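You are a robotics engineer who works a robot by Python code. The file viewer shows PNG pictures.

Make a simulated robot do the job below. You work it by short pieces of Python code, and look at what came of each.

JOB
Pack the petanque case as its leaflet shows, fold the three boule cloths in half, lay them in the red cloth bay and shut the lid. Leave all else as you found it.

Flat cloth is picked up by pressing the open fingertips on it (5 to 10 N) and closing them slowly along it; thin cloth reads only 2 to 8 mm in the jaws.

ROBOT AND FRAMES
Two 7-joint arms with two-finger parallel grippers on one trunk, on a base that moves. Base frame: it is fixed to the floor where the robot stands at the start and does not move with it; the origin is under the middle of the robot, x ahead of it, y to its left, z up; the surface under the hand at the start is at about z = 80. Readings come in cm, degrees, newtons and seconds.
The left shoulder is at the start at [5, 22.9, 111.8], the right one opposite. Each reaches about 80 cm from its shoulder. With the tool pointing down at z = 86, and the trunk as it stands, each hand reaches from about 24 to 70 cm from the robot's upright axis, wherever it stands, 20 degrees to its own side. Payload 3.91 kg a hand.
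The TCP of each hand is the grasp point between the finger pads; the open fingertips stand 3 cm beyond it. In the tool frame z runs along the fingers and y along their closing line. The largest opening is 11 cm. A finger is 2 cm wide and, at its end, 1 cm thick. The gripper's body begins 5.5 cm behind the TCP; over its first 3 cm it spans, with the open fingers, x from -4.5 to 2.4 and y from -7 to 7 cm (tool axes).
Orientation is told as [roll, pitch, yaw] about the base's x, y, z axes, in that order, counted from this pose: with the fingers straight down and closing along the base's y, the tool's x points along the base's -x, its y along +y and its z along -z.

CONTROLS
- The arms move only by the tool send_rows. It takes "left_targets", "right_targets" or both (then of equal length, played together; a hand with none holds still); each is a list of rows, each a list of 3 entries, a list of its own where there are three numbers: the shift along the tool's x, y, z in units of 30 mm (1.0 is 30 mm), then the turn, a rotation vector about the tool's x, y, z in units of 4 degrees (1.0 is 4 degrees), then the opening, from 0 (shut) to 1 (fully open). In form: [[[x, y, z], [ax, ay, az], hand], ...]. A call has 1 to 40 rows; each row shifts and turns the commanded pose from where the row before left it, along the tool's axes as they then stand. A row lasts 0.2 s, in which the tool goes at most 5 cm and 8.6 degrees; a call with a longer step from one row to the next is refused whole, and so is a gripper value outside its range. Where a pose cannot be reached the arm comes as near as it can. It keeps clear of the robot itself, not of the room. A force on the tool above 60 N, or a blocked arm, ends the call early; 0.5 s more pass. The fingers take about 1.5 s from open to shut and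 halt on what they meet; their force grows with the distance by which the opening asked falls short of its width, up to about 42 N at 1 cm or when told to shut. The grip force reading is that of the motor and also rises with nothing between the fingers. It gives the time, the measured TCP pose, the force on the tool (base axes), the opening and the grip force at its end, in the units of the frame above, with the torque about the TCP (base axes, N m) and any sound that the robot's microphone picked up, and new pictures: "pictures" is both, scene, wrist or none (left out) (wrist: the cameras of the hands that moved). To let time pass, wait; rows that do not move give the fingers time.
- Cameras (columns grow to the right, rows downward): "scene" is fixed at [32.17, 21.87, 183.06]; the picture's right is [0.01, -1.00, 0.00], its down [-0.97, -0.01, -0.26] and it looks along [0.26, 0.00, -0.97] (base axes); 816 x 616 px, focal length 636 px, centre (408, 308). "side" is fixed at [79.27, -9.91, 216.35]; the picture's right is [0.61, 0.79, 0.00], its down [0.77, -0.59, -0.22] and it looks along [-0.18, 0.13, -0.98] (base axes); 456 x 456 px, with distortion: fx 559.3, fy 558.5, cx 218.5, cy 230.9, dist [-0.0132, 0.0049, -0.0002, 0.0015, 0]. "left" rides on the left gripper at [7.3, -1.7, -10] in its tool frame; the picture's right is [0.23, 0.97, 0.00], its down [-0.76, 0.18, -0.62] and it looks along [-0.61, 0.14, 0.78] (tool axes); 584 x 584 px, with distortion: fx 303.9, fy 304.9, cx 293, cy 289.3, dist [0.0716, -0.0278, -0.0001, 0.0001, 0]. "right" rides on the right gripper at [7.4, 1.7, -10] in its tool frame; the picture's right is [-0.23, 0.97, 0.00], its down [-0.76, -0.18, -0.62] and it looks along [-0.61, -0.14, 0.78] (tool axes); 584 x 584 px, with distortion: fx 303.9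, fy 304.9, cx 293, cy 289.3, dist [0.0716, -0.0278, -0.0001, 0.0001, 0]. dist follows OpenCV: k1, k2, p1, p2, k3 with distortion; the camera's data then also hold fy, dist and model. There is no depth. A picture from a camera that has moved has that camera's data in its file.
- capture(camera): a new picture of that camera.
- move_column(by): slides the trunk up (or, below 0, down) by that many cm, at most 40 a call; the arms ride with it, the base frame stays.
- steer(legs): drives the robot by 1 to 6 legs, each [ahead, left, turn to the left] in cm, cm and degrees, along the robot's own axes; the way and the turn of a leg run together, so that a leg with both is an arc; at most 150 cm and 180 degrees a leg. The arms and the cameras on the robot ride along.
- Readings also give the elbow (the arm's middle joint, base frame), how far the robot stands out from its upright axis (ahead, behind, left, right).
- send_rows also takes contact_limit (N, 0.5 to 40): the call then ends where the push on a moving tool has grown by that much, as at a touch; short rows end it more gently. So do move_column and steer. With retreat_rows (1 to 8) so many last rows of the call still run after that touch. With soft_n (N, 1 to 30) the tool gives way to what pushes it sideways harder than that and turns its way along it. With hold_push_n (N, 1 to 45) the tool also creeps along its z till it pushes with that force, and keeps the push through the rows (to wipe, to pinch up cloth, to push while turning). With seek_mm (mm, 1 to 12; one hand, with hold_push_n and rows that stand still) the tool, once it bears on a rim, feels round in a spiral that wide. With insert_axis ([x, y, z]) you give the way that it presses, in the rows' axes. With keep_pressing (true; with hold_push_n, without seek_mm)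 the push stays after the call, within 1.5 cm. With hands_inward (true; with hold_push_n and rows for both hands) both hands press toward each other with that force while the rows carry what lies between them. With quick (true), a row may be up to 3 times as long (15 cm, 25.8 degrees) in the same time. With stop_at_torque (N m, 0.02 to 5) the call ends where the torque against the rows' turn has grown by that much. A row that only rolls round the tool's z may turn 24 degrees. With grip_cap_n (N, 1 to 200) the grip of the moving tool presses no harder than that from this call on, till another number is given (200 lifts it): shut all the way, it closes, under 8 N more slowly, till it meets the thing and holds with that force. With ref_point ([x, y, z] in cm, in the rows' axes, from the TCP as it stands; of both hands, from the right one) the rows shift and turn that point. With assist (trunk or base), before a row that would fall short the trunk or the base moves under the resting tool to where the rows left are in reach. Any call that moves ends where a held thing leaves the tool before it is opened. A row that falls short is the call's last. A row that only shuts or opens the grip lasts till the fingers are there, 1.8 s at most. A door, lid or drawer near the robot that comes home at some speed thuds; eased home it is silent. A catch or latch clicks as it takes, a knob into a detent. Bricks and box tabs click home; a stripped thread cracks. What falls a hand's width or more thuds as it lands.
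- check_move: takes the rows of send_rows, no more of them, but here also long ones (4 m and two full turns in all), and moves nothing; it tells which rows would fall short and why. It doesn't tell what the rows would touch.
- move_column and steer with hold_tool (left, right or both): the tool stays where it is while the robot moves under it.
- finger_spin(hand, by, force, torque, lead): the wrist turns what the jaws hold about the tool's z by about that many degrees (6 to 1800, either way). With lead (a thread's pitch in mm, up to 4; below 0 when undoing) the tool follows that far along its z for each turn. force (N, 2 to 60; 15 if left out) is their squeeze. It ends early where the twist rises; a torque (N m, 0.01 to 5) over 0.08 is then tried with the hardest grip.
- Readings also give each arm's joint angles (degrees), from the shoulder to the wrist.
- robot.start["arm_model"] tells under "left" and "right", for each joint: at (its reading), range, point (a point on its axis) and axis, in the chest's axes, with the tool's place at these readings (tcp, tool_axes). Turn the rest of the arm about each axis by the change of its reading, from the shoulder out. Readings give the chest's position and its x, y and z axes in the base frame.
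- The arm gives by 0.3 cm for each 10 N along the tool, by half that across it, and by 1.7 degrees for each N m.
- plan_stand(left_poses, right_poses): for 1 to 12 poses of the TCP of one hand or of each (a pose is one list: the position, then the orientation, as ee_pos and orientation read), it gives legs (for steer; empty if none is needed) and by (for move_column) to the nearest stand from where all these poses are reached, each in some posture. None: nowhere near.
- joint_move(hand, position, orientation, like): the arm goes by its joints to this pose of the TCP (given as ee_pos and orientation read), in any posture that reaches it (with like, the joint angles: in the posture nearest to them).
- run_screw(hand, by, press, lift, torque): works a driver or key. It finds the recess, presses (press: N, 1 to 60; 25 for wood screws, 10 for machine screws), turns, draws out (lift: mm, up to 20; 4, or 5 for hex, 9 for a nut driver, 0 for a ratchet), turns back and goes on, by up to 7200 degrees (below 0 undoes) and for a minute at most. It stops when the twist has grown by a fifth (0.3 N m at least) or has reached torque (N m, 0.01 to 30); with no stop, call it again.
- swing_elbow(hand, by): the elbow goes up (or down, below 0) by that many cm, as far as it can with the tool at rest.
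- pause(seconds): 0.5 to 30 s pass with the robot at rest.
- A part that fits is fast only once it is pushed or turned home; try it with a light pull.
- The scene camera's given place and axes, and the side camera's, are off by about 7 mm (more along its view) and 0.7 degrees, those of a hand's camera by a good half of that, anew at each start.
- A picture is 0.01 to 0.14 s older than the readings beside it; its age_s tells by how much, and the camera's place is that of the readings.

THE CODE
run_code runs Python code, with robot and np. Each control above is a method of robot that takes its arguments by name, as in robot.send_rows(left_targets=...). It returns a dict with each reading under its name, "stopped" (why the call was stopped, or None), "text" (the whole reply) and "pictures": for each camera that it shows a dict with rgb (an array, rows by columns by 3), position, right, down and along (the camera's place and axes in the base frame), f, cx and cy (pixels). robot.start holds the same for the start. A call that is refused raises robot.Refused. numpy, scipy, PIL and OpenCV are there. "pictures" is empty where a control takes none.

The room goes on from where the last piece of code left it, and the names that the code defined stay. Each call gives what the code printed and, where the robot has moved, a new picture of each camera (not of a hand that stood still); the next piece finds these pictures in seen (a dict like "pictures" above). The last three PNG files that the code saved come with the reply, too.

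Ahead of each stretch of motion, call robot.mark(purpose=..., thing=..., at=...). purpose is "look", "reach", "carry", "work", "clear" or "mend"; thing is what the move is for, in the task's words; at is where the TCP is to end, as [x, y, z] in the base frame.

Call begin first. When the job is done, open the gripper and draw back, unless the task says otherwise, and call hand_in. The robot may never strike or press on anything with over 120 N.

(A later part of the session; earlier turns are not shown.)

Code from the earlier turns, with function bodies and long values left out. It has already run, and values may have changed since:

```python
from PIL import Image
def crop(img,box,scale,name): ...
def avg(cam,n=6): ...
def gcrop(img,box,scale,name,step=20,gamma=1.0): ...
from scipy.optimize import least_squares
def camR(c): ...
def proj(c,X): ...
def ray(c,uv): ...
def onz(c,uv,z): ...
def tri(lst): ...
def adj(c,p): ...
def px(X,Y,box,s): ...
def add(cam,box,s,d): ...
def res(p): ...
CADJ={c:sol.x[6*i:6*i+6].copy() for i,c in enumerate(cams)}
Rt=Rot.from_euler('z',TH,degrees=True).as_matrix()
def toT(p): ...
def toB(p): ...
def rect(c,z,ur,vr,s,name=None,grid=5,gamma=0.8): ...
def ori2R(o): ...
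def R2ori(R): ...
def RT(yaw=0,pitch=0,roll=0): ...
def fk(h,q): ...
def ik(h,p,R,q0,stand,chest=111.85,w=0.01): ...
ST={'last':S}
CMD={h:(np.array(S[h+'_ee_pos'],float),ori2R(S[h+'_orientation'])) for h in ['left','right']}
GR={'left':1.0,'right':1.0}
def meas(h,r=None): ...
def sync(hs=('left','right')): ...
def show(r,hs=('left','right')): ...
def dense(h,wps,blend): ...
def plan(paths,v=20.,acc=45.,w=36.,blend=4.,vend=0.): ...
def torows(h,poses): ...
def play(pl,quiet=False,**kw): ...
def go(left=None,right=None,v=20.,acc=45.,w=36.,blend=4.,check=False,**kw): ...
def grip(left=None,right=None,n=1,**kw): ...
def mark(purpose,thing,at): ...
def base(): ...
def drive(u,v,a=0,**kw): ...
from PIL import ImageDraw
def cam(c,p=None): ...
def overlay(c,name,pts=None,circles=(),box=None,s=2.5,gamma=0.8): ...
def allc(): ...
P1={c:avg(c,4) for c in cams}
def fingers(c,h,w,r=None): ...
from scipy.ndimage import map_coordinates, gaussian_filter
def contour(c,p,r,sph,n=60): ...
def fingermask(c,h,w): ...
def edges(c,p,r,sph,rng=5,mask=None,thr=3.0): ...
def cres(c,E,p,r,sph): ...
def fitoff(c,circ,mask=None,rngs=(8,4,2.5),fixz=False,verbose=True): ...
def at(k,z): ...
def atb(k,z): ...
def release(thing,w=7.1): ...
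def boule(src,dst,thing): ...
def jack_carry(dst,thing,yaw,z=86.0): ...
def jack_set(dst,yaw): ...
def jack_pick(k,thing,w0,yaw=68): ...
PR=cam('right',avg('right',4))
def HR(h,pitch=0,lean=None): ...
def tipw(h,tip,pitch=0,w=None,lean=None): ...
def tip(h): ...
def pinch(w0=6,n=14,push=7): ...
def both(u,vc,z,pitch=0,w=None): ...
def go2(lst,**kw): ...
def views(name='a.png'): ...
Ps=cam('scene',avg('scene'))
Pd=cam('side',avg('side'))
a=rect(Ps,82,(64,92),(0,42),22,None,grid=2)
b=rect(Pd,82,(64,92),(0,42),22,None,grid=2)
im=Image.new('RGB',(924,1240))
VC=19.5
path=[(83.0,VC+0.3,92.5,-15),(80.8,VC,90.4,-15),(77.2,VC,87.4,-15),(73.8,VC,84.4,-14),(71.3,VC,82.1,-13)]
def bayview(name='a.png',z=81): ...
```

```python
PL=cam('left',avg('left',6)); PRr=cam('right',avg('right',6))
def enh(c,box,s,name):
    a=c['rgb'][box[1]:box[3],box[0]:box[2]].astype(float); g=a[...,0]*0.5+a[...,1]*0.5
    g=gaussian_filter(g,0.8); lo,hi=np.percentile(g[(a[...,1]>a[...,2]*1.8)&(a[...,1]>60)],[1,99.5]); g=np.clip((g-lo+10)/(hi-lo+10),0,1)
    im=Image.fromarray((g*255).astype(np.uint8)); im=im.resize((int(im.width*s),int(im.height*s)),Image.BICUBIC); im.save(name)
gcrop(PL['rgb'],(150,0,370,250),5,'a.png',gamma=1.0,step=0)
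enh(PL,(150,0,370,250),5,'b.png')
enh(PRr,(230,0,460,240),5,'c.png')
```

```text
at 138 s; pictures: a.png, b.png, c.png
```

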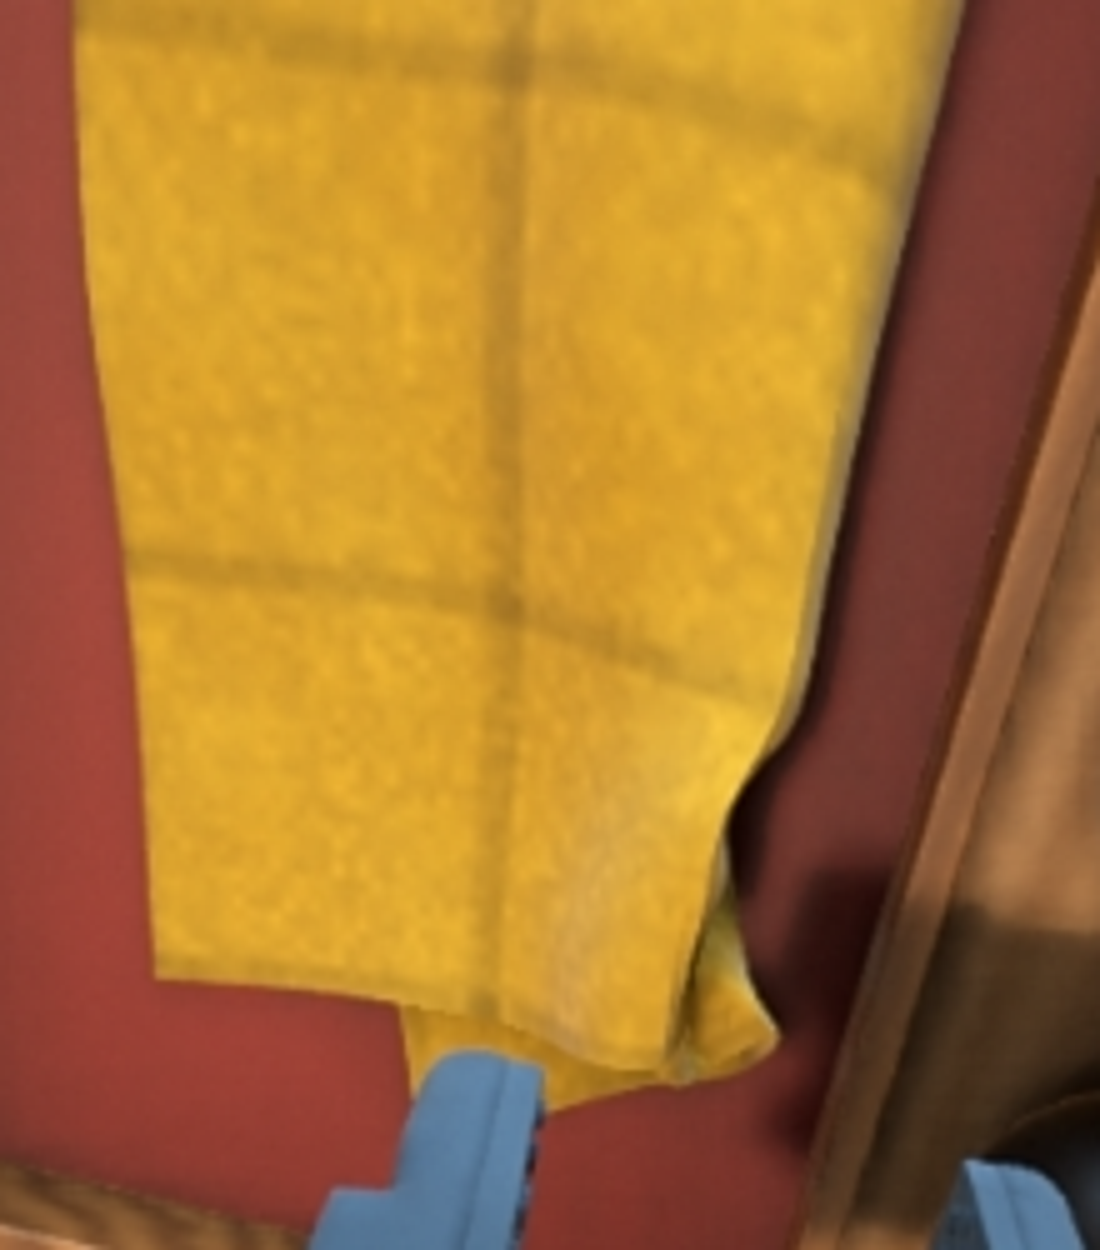

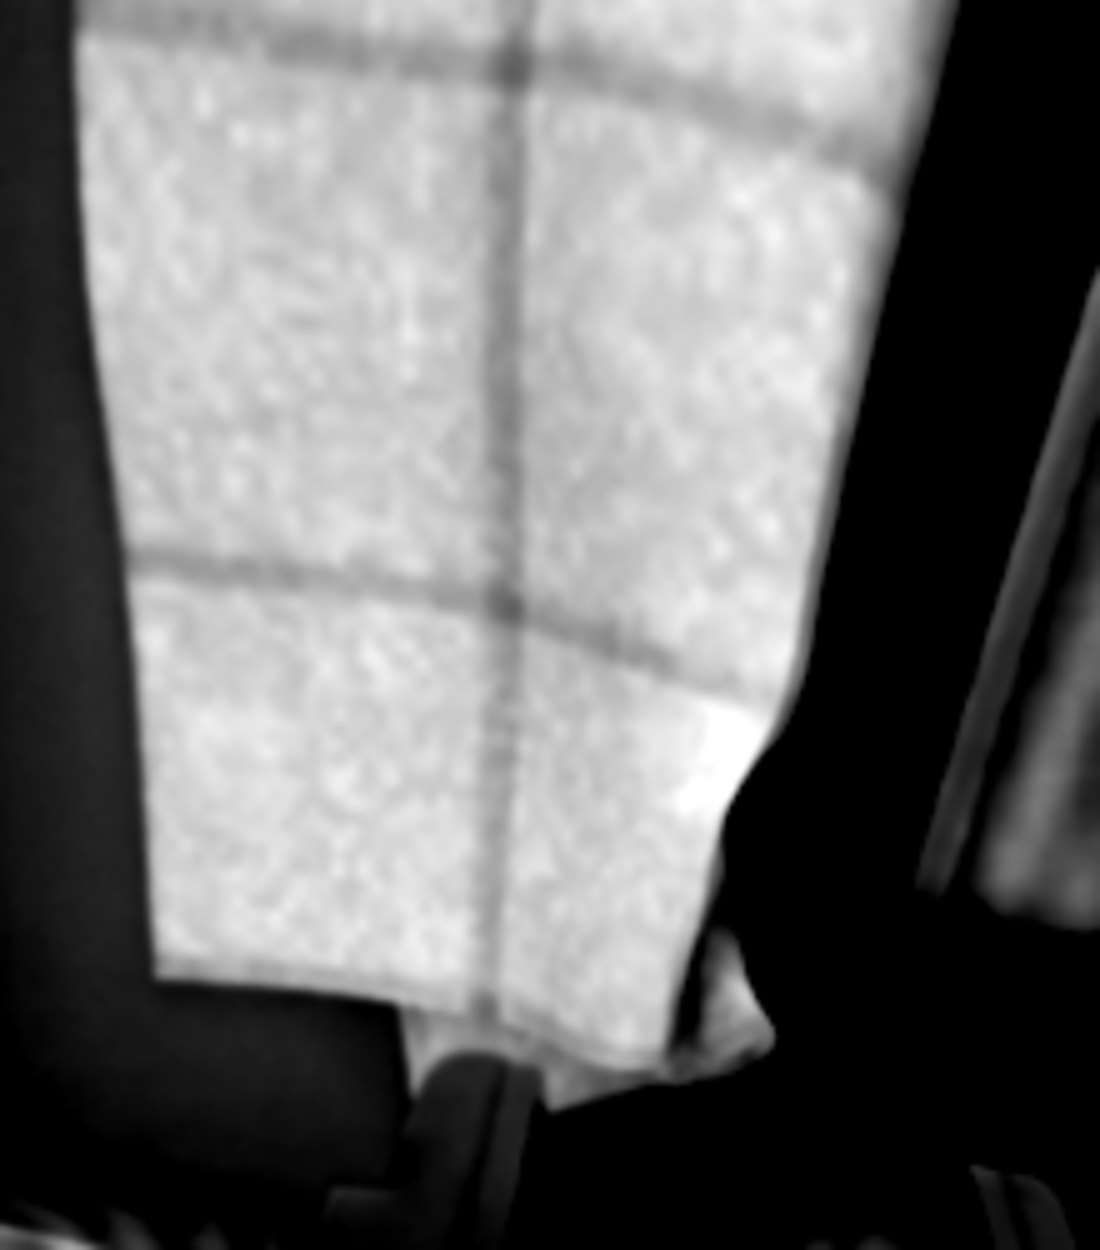

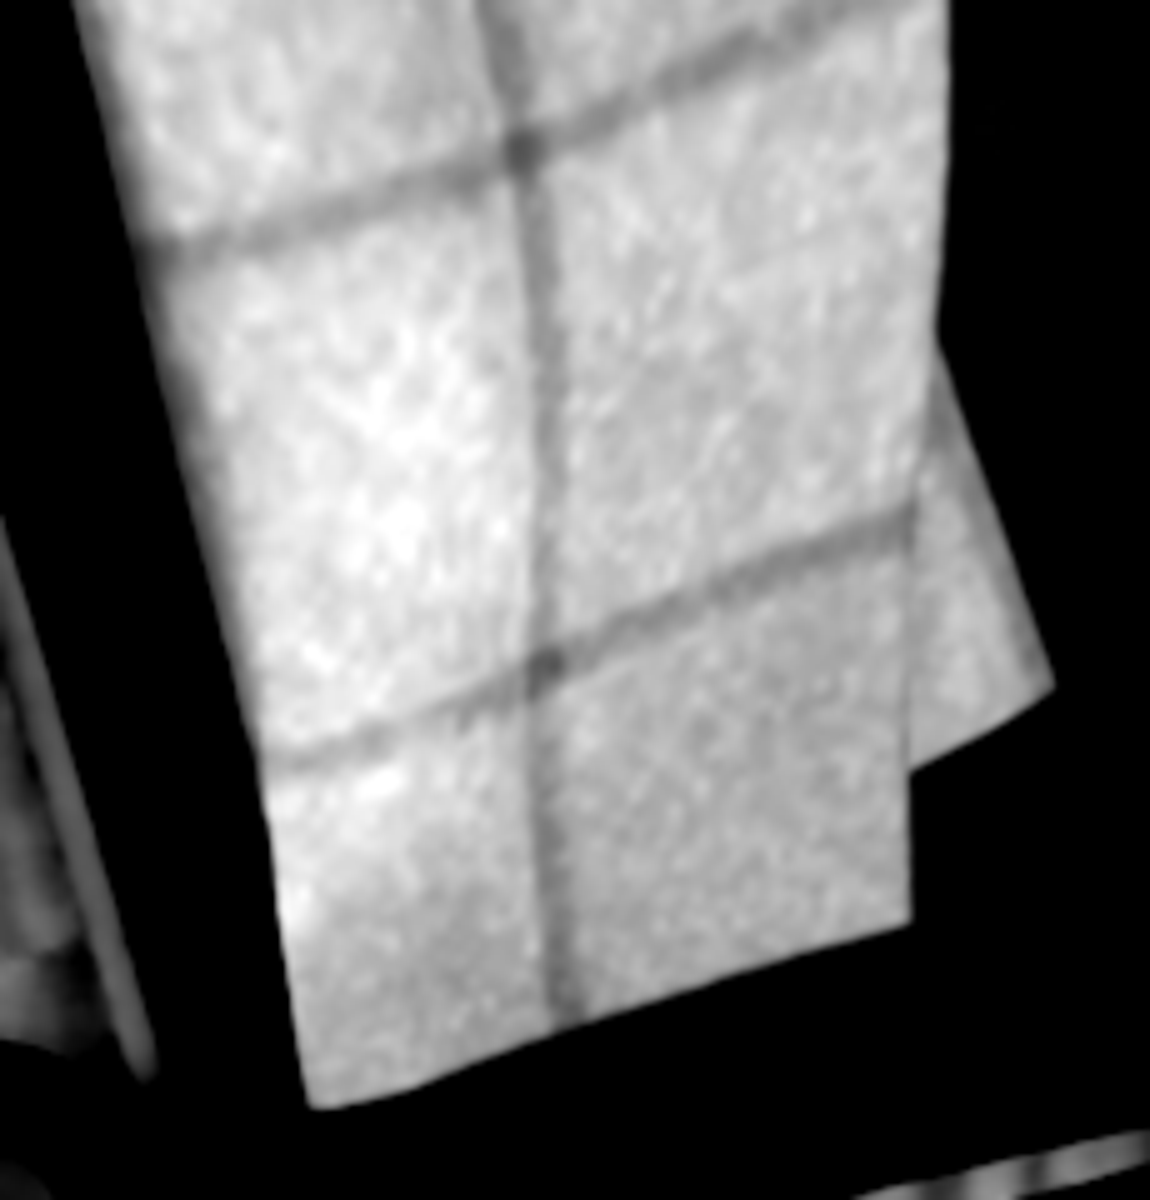

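```python
raw=robot.capture(camera='right')['pictures']['right']
pR,RR=meas('right')
fo=[((1,-3.03),(229.5,252.5)),((-1,-3.03),(241.3,281.5)),((1,3.03),(353.3,227.5)),((1,-5.5),(184,262.5)),((-1,-5.5),(198.5,290)),((1,5.5),(407,215.5))]
p0=CADJ['right'].copy()
def f(p):
    c=adj(raw,p); e=[proj(c,pR+RR@np.array([x,y,3.0]))[0]-uv for (x,y),uv in fo]
    return np.r_[np.ravel(e),(p-p0)/np.array([.3,.3,.3,.3,.3,.3])]
s_=least_squares(f,p0); print(p0.round(2),s_.x.round(2),s_.fun[:12].round(1)); CADJ['right']=s_.x
PRr=cam('right',avg('right',3)); PL=cam('left',avg('left',3))
a=rect(PL,81,(66,86),(22,38),45,None,grid=1); b=rect(PRr,81,(66,86),(2,18),45,None,grid=1)
im=Image.new('RGB',(1450,900)); im.paste(a,(0,0)); im.paste(b,(730,0)); im.save('a.png')
```

```text
[ 0.   -0.18 -0.31 -0.11 -0.2   0.73] [-0.01 -0.5  -0.41 -0.15 -0.19  0.54] [ 0.1 -0.9  1.3  1.6 -1.1 -0.2 -1.1 -2.   0.7  0.8  0.3  0.6]
at 138 s; pictures: a.png
```

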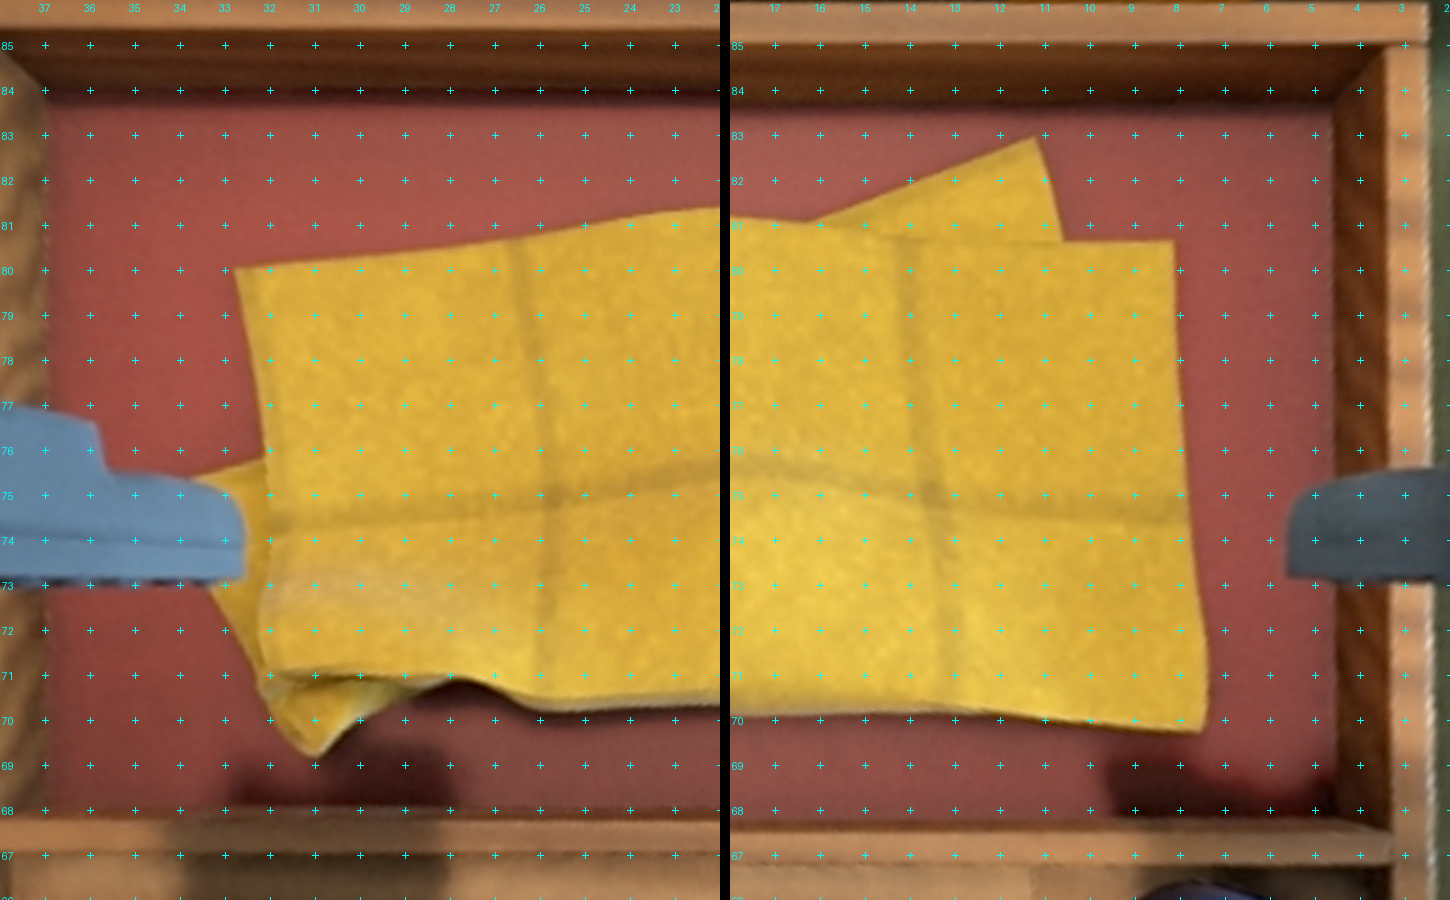

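```python
def pinch(w0,push=6.5,step=0.35,settle=5):
    ws=[w0]*settle+list(np.arange(w0-step,0.2,-step))+[0,0,0]
    rows=[[[0,0,0] if i<settle or i>=len(ws)-2 else [0.002*(-1)**i,0,0],[0,0,0],float(w/11)] for i,w in enumerate(ws)]
    r=robot.send_rows(left_targets=rows,right_targets=rows,hold_push_n=push); ST['last']=r; sync()
    for h in GR: GR[h]=0.; CMD[h]=(CMD[h][0]+0.3*CMD[h][1][:,2],CMD[h][1])
    show(r); print(tip('left').round(2),tip('right').round(2)); return r
mark('mend','yellow cloth',[77.7,31.3,83.8])
W=3.4
r=go(left=[tipw('left',[77.4,31.2,86],0,W,0),tipw('left',[77.65,31.25,81.5],0,W,0)],right=[tipw('right',[77.8,8.5,86],0,W,0),tipw('right',[78.1,8.45,81.5],0,W,0)],v=12,acc=25,blend=3)
PRr=cam('right',avg('right',2)); PL=cam('left',avg('left',2))
a=rect(PL,80.9,(70,86),(22,38),45,None,grid=1); b=rect(PRr,80.9,(70,86),(2,18),45,None,grid=1)
im=Image.new('RGB',(1450,720)); im.paste(a,(0,0)); im.paste(b,(730,0)); im.save('a.png'); print(tip('left'),tip('right'))
```

```text
t 140.1 stopped None base [22.13, 15.25, 16.4] chest 111.64
  left T [77.62 31.34 84.48] ori [ 0.1 -0.2 90. ] dcmd [-0.03  0.09 -0.02] F [0.3 0.3 0.3] w 3.36 g 0.0 q [74.6, 40.9, -81.5, 84.2, -101.5, 87.3, -47.4]
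  right T [78.09  8.51 84.51] ori [ -0.3  -0.2 -90.2] dcmd [-0.01  0.06  0.01] F [0.  0.5 0. ] w 3.31 g 0.2 q [83.9, 6.2, -96.1, 64.7, -92.5, 81.7, -30.8]
  | left joints allow a turn about the tool's z of: [120.0, -220.0]
  | right joints allow a turn about the tool's z of: [200.0, -140.0]
[77.61146281 31.35118935 81.48002285] [78.07364736  8.49787922 81.5100594 ]
at 140 s; pictures: scene, right, left, side, a.png
```

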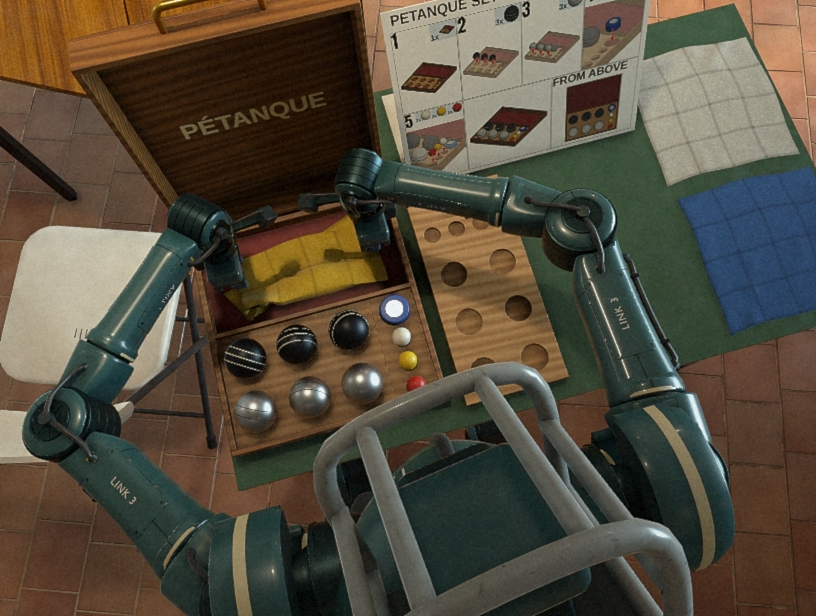

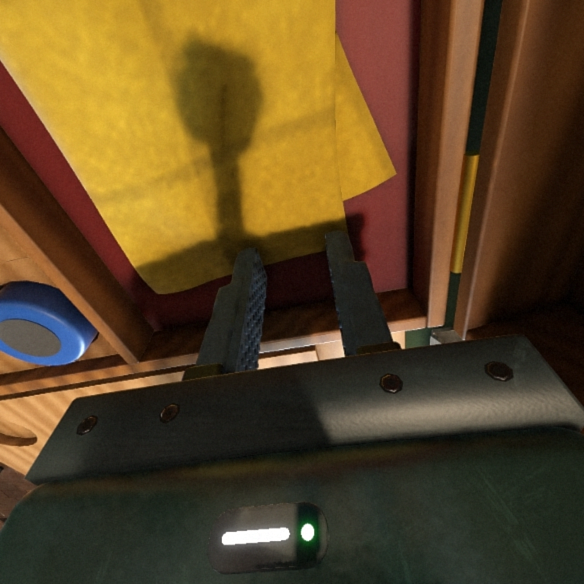

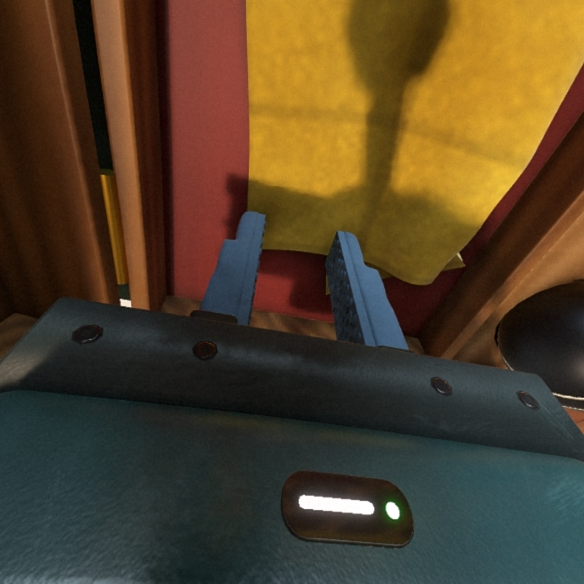

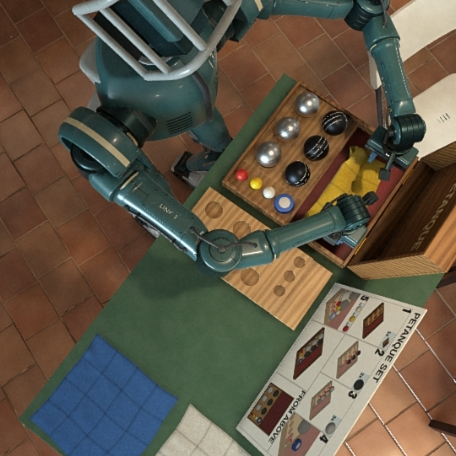

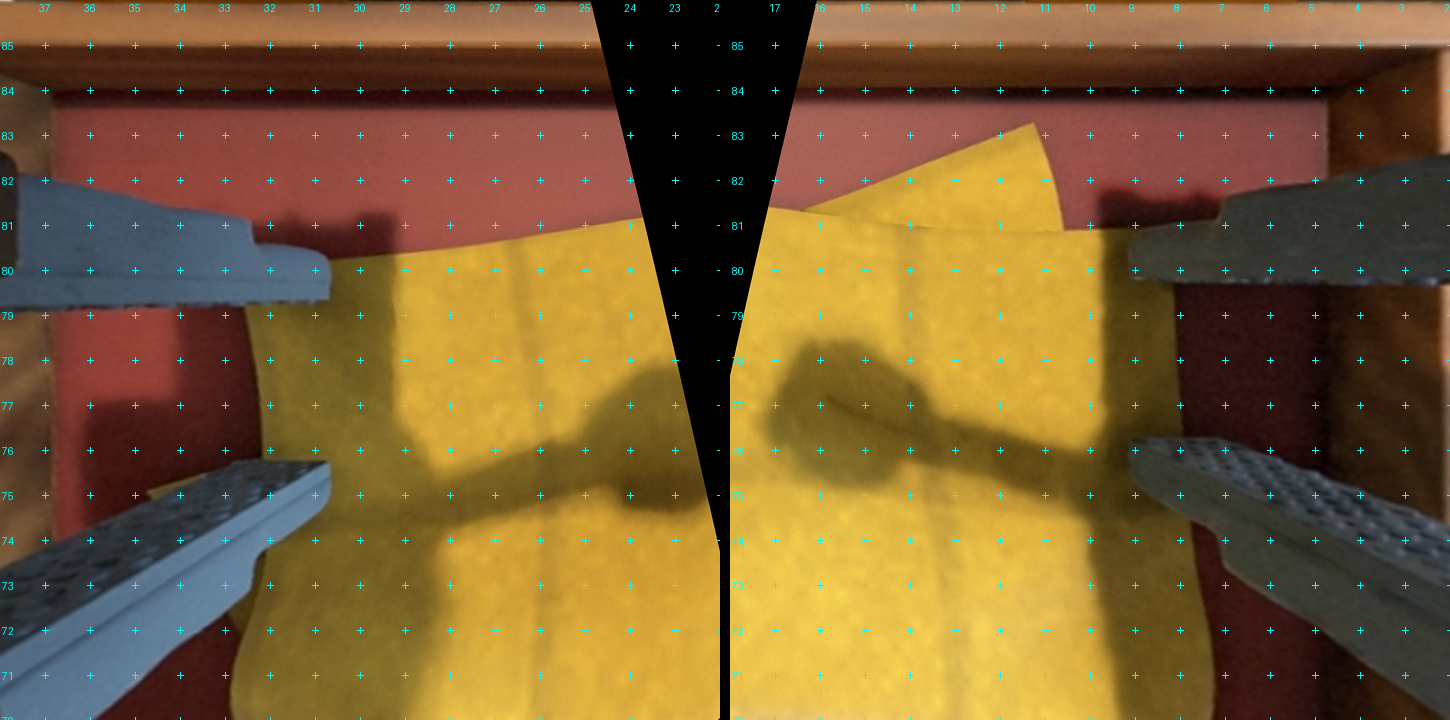

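```python
mark('mend','yellow cloth',[77.6,31.3,83.8])
r=pinch(3.4)
def handviews(name='a.png',box=(170,110,430,330)):
    a=gcrop(avg('left',2)['rgb'],box,3,None,gamma=0.6,step=0); b=gcrop(avg('right',2)['rgb'],box,3,None,gamma=0.6,step=0)
    im=Image.new('RGB',(2*a.width+5,a.height)); im.paste(a,(0,0)); im.paste(b,(a.width+5,0)); im.save(name)
handviews()
```

```text
t 159.6 stopped None base [22.13, 15.25, 16.4] chest 111.63
  left T [77.63 31.27 83.94] ori [-0.2  0.1 90.1] dcmd [-0.   0.   0.3] F [ 0.8 -0.   5.4] w 0.17 g 0.1 q [73.9, 40.8, -81.5, 83.9, -101.8, 86.4, -47.5]
  right T [78.09  8.55 83.96] ori [  0.4   0.  -90.1] dcmd [-0.   0.   0.3] F [-1.  -0.6  7.2] w 0.0 g 33.0 q [83.3, 6.2, -96.4, 64.8, -93.3, 80.6, -30.6]
  | left joints allow a turn about the tool's z of: [120.0, -220.0]
  | right joints allow a turn about the tool's z of: [200.0, -140.0]
[77.64 31.27 80.94] [78.11  8.55 80.96]
at 160 s; pictures: scene, right, left, side, a.png
```

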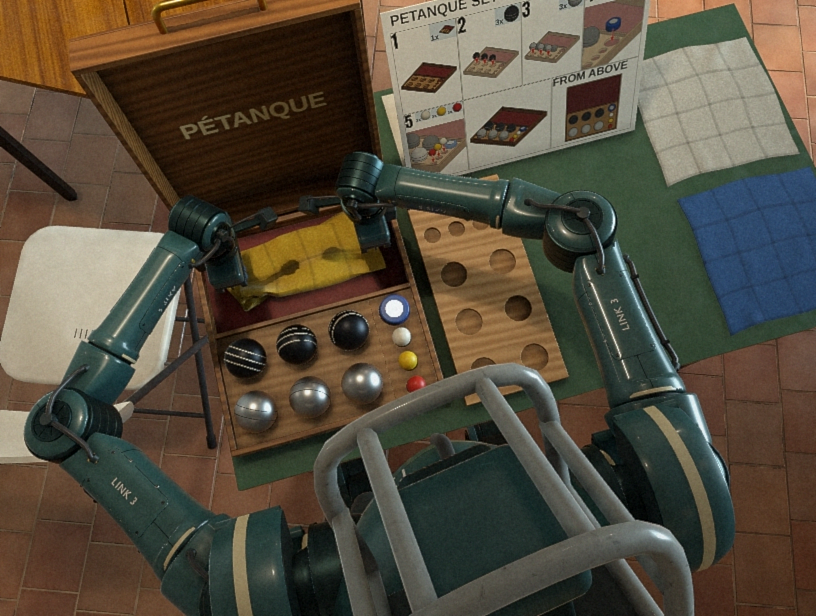

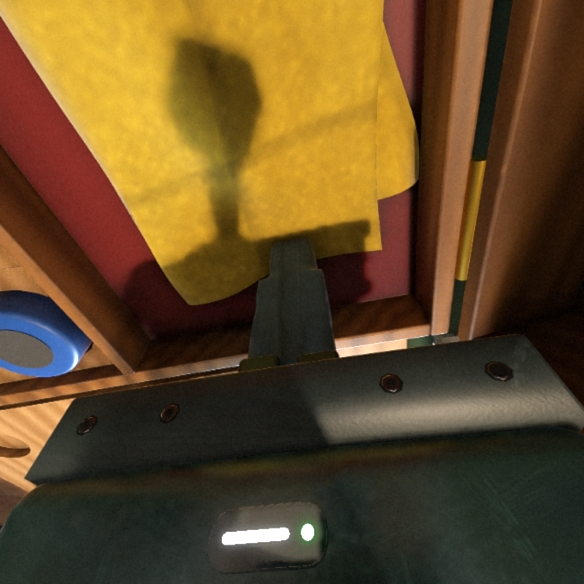

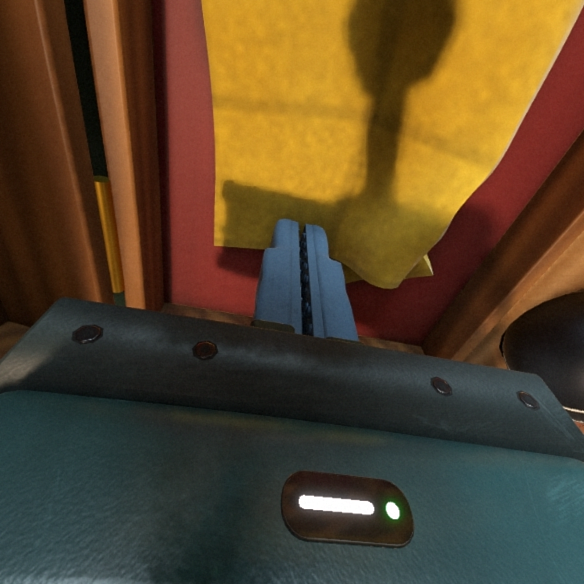

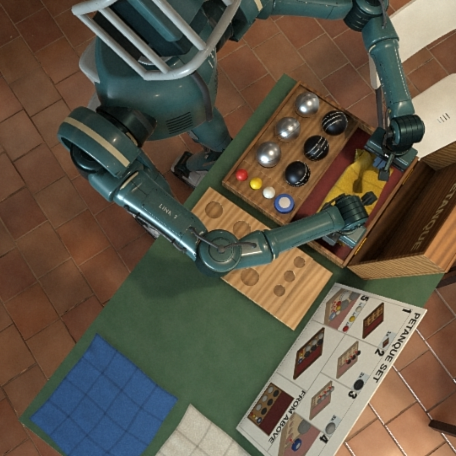

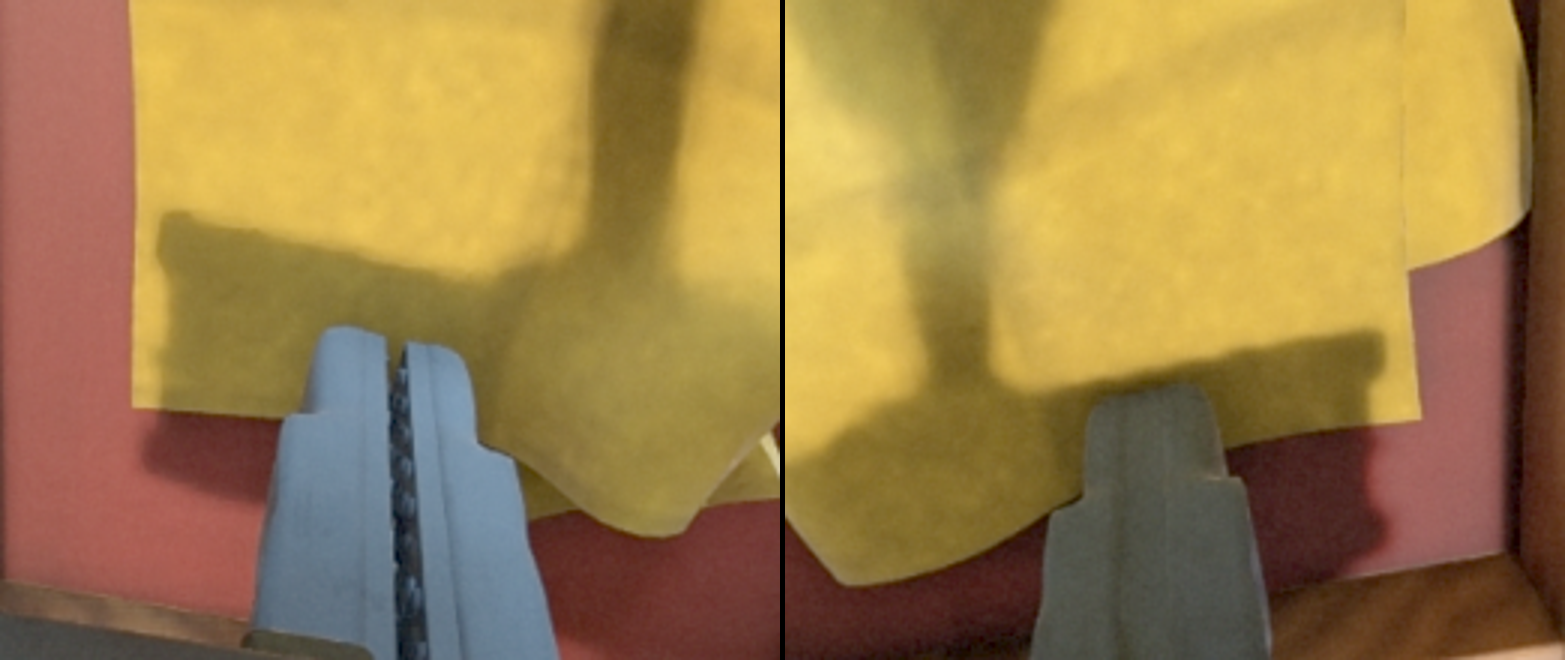

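```python
import matplotlib; matplotlib.use('Agg')
```

```text
Traceback (most recent call last):
  File "code49", line 2, in <module>
    import matplotlib; matplotlib.use('Agg')
    ^^^^^^^^^^^^^^^^^
ModuleNotFoundError: No module named 'matplotlib'
at 160 s; pictures: none, as the robot has not moved
```

```python
def trace(c,z,along,rng,lo,hi,step=0.1):
    img=gaussian_filter(c['rgb'].astype(float),(0.6,0.6,0)); ts=np.arange(*rng,step); s=np.arange(lo,hi,0.01); out=[]
    for t in ts:
        X=np.stack([s,np.full_like(s,t),np.full_like(s,z)],1) if along=='v' else np.stack([np.full_like(s,t),s,np.full_like(s,z)],1)
        q=proj(c,toB(X)); v=np.stack([map_coordinates(img[...,k],[q[:,1],q[:,0]],order=3,prefilter=False) for k in range(3)],1)
        g=np.linalg.norm(np.gradient(v,axis=0),axis=1); k=g.argmax(); w=np.clip(g-0.5*g[k],0,None)*(np.abs(np.arange(len(s))-k)<30); out.append((s*w).sum()/w.sum())
    return ts,np.array(out)
def plot(curves,name):
    im=Image.new('RGB',(1400,260*len(curves)),'white'); d=ImageDraw.Draw(im)
    for i,(t,y,lab) in enumerate(curves):
        y=y-np.polyval(np.polyfit(t,y,1),t)
        P=[((a-t[0])*52+20,260*i+130-b*250) for a,b in zip(t,y)]; d.line(P,fill='black'); d.text((5,260*i+5),lab,fill='red')
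        for a in np.arange(np.ceil(t[0]),t[-1]): d.text(((a-t[0])*52+14,260*i+245),'%d'%a,fill='blue')
    im.save(name)
c1=cam('right',P1['right'])
cv=[(*trace(c1,79.9,'v',(-43,-19),70,72.6),'yellow back'),(*trace(PR,79.9,'v',(-64,-45.6),70.2,72.8),'blue back'),(*trace(PR,79.9,'u',(52,70.4),-44.2,-42.3),'yellow right'),(*trace(PR,79.9,'u',(52,70.4),-46.2,-44.4),'blue left'),(*trace(c1,79.9,'u',(58,70.7),-19.8,-17.4),'yellow left')]
plot(cv,'b.png')
PRr=cam('right',avg('right',2)); PL=cam('left',avg('left',2))
a=rect(PL,80.9,(68,86),(21,38),45,None,grid=1); b=rect(PRr,80.9,(68,86),(2,19),45,None,grid=1)
im=Image.new('RGB',(1540,810)); im.paste(a,(0,0)); im.paste(b,(775,0)); im.save('a.png')
```

```text
code50:7: RuntimeWarning: invalid value encountered in scalar divide
  g=np.linalg.norm(np.gradient(v,axis=0),axis=1); k=g.argmax(); w=np.clip(g-0.5*g[k],0,None)*(np.abs(np.arange(len(s))-k)<30); out.append((s*w).sum()/w.sum())
at 160 s; pictures: b.png, a.png
```

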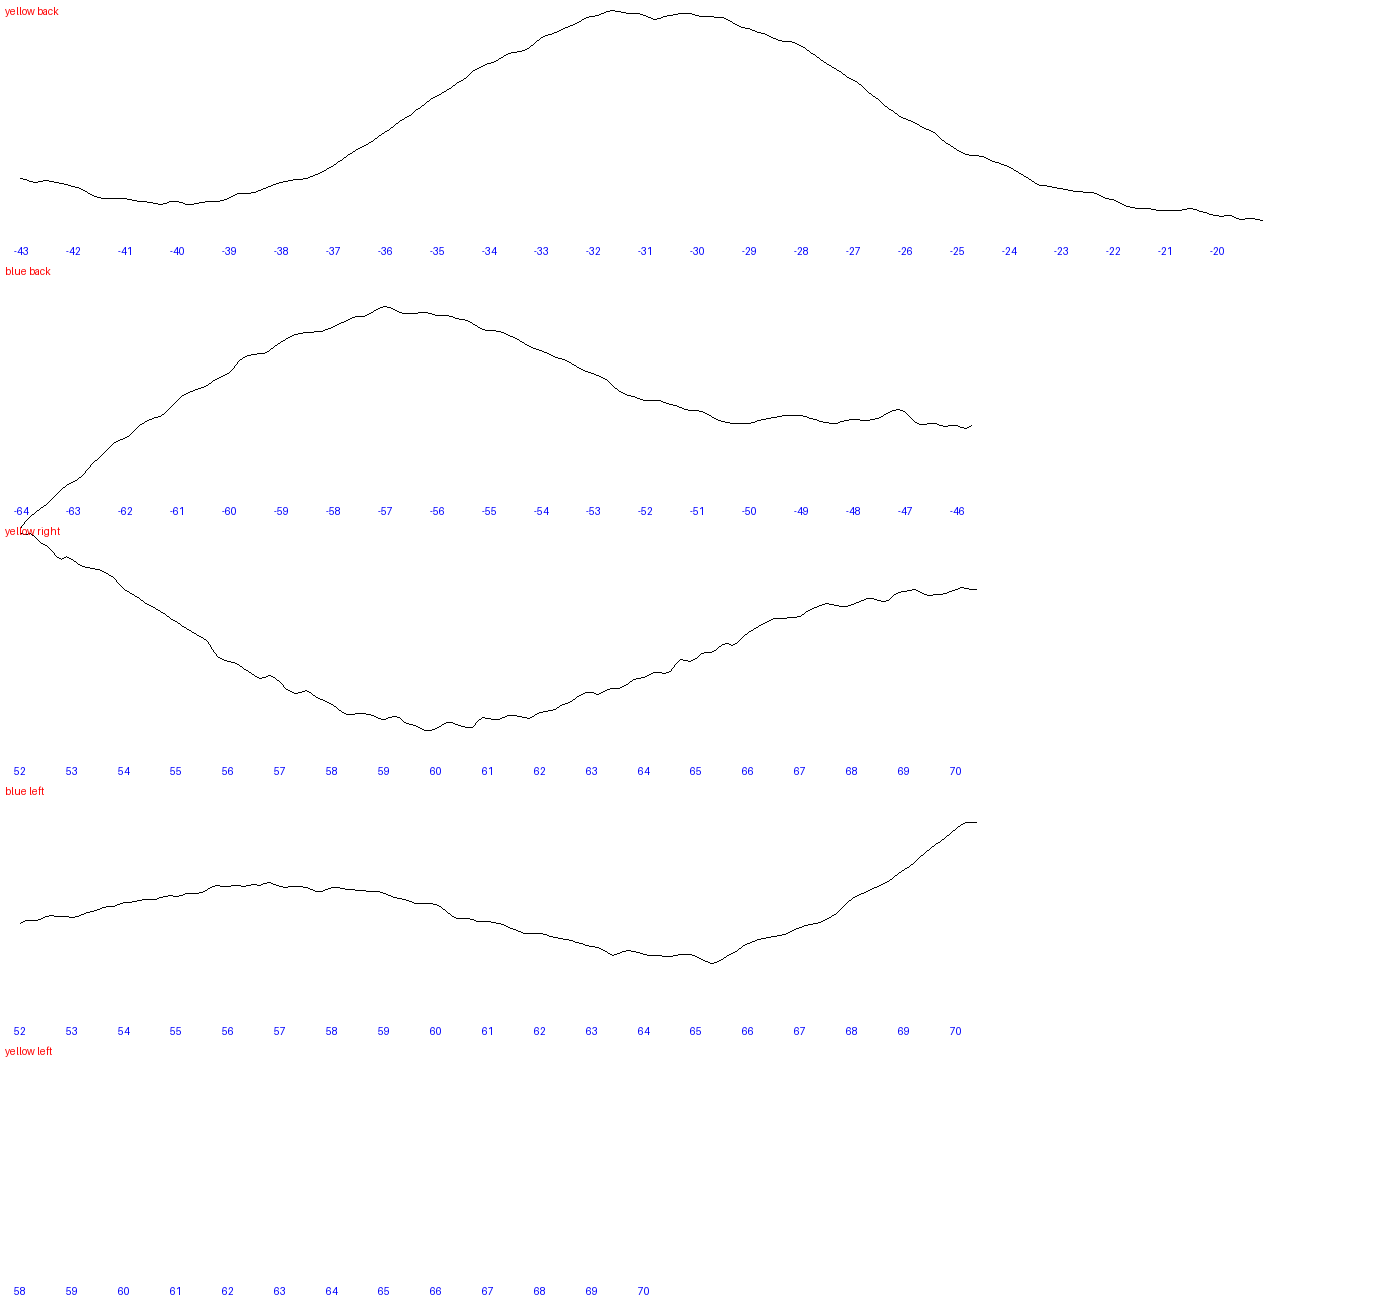

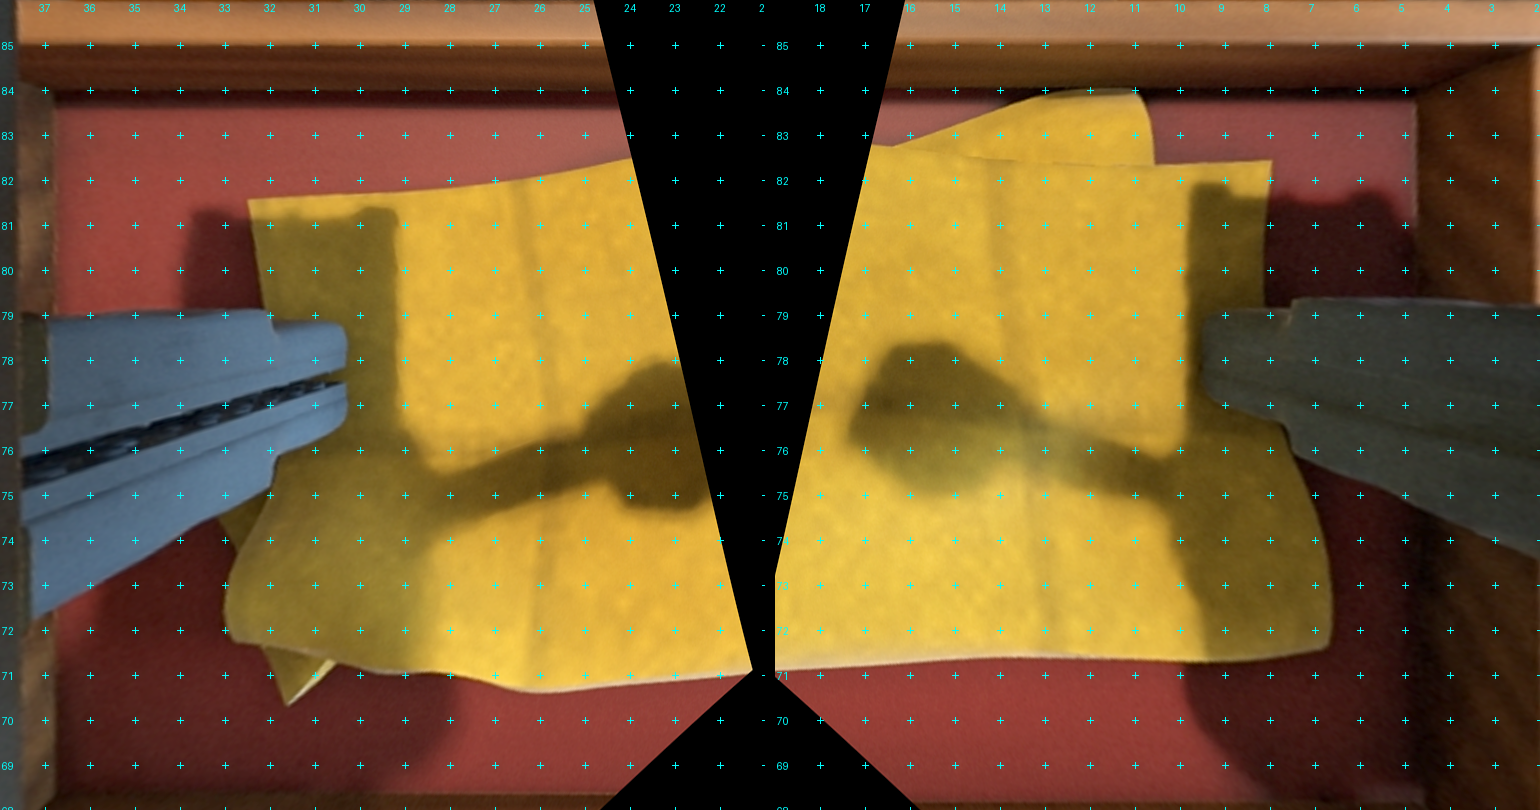

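```python
def tw(tipp,R,w=None): return (np.array(tipp,float)-3*(Rt.T@R)[:,2],R,w)
mark('mend','yellow cloth',[78.6,8.4,84.4])
tl,tr=tip('left'),tip('right')
RRg=RT(-79); RLg=RT(-4)
L=[tw([tl[0],tl[1],83.5],RT(90),0),tw([79.5,30,86],RT(45),4),tw([81.1,28.5,83.6],RLg,6.2)]
Rr=[tw([tr[0],tr[1],83.5],RT(-90),0),tw([78.6,8.4,84.3],RT(-83),6.2),tw([78.6,8.4,81.6],RRg,6.2)]
go(left=L,right=Rr,check=True)
r=go(left=L,right=Rr,v=12,acc=25,blend=1.5)
def press(hs,push=8,n=6):
    rows={h+'_targets':[[[0,0,0],[0,0,0],float(GR[h])]]*n for h in hs}
    r=robot.send_rows(**rows,hold_push_n=push); ST['last']=r
    for h in hs:
        p,R=meas(h); d=(p-CMD[h][0])@CMD[h][1][:,2]+0.03*push; CMD[h]=(CMD[h][0]+d*CMD[h][1][:,2],CMD[h][1])
        F=np.array(r[h+'_ft_force'])@R; T=np.array(r[h+'_torque'])@R
        print(h,'tip',tip(h).round(2),'F tool',F.round(1),'T tool',T.round(2),'load centre along y, x: %.1f %.1f'%((T[0]*100+3*F[1])/F[2],(3*F[0]-T[1]*100)/F[2]))
    return r
def near(name='a.png',z=80.9):
    PRr=cam('right',avg('right',2)); PL=cam('left',avg('left',2))
    a=rect(PL,z,(68,86),(21,38),45,None,grid=1); b=rect(PRr,z,(68,86),(2,19),45,None,grid=1)
    im=Image.new('RGB',(1540,810)); im.paste(a,(0,0)); im.paste(b,(775,0)); im.save(name)
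near()
```

```text
16 rows: every row is in reach
t 163.2 stopped None base [22.13, 15.25, 16.4] chest 111.65
  left T [81.05 28.49 86.5 ] ori [ 0.2  0.3 -4.2] dcmd [-0.05 -0.01 -0.1 ] F [0.1 0.6 0.3] w 6.21 g 0.0 q [79.5, 32.7, -84.0, 73.6, -98.5, 88.2, -143.7]
  right T [78.63  8.28 84.51] ori [ -0.5   0.1 -79. ] dcmd [ 0.03 -0.12 -0.09] F [0.  0.4 0.3] w 6.17 g 0.1 q [83.8, 5.9, -95.9, 63.0, -92.3, 81.7, -43.3]
  | left joints allow a turn about the tool's z of: [20.0, -320.0]
  | right joints allow a turn about the tool's z of: [210.0, -120.0]
at 163 s; pictures: scene, right, left, side, a.png
```

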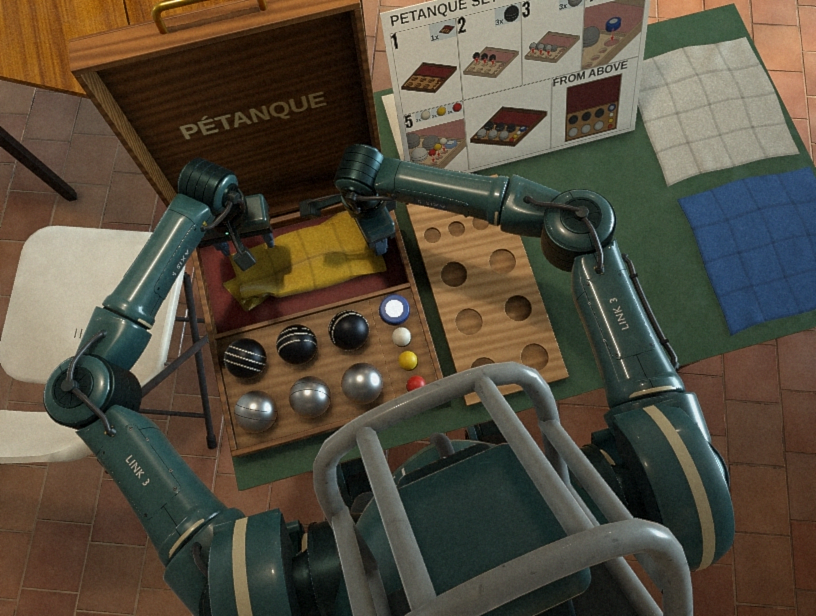

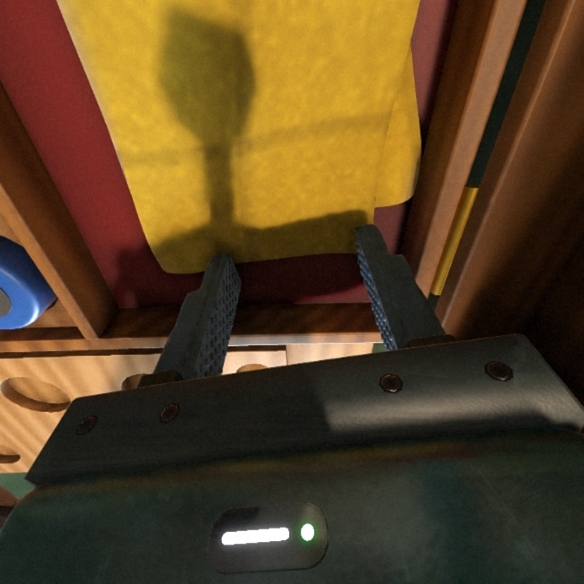

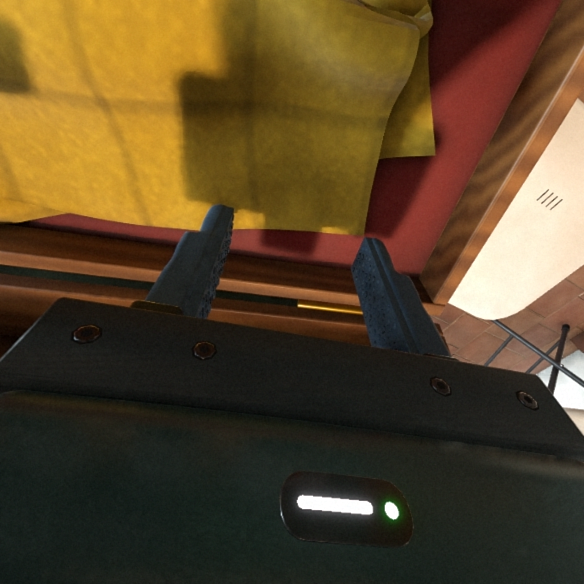

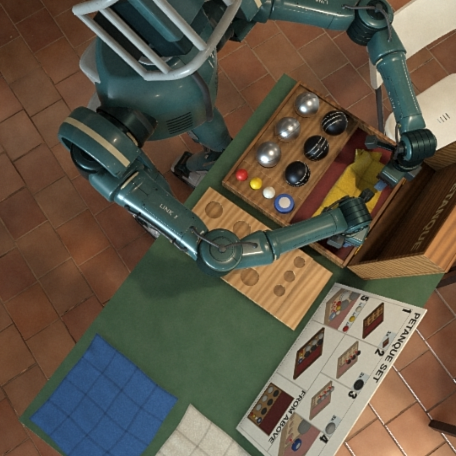

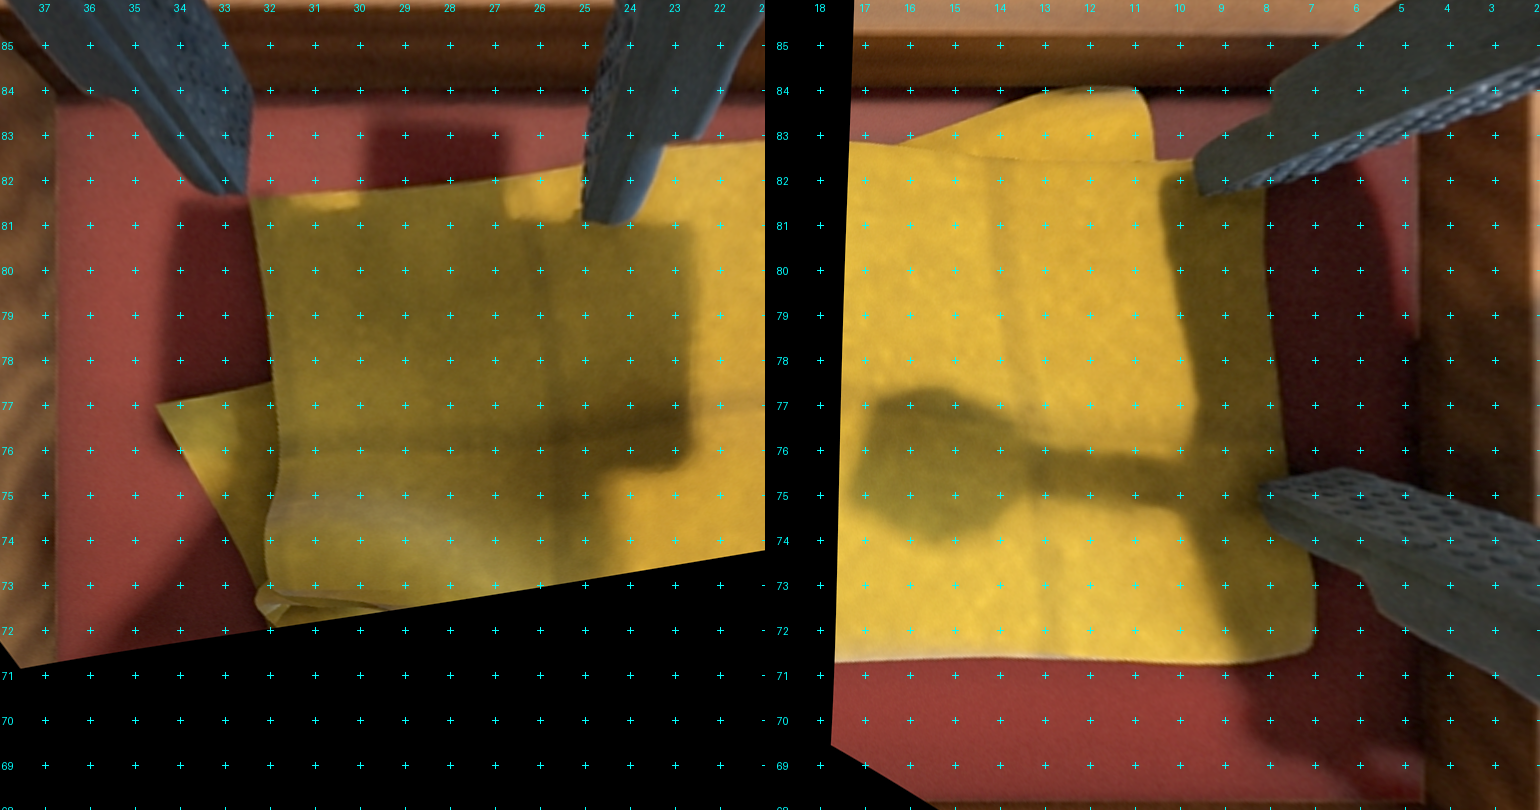

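```python
mark('mend','yellow cloth',[78.6,8.6,83.9])
r=go(left=[tw([81.05,28.5,81.5],RLg,6.2)],right=[tw([78.55,8.7,81.5],RRg,6.2)],v=6,quiet=True)
r=press(['left','right'],8)
near()
```

```text
left tip [80.99 28.47 80.84] F tool [ 0.7  2.3 -8.6] T tool [0.29 0.06 0.03] load centre along y, x: -4.2 0.5
right tip [78.56  8.62 80.94] F tool [-0.6 -0.1 -7.6] T tool [ 0.16 -0.02 -0.03] load centre along y, x: -2.0 -0.0
at 166 s; pictures: scene, right, left, side, a.png
```

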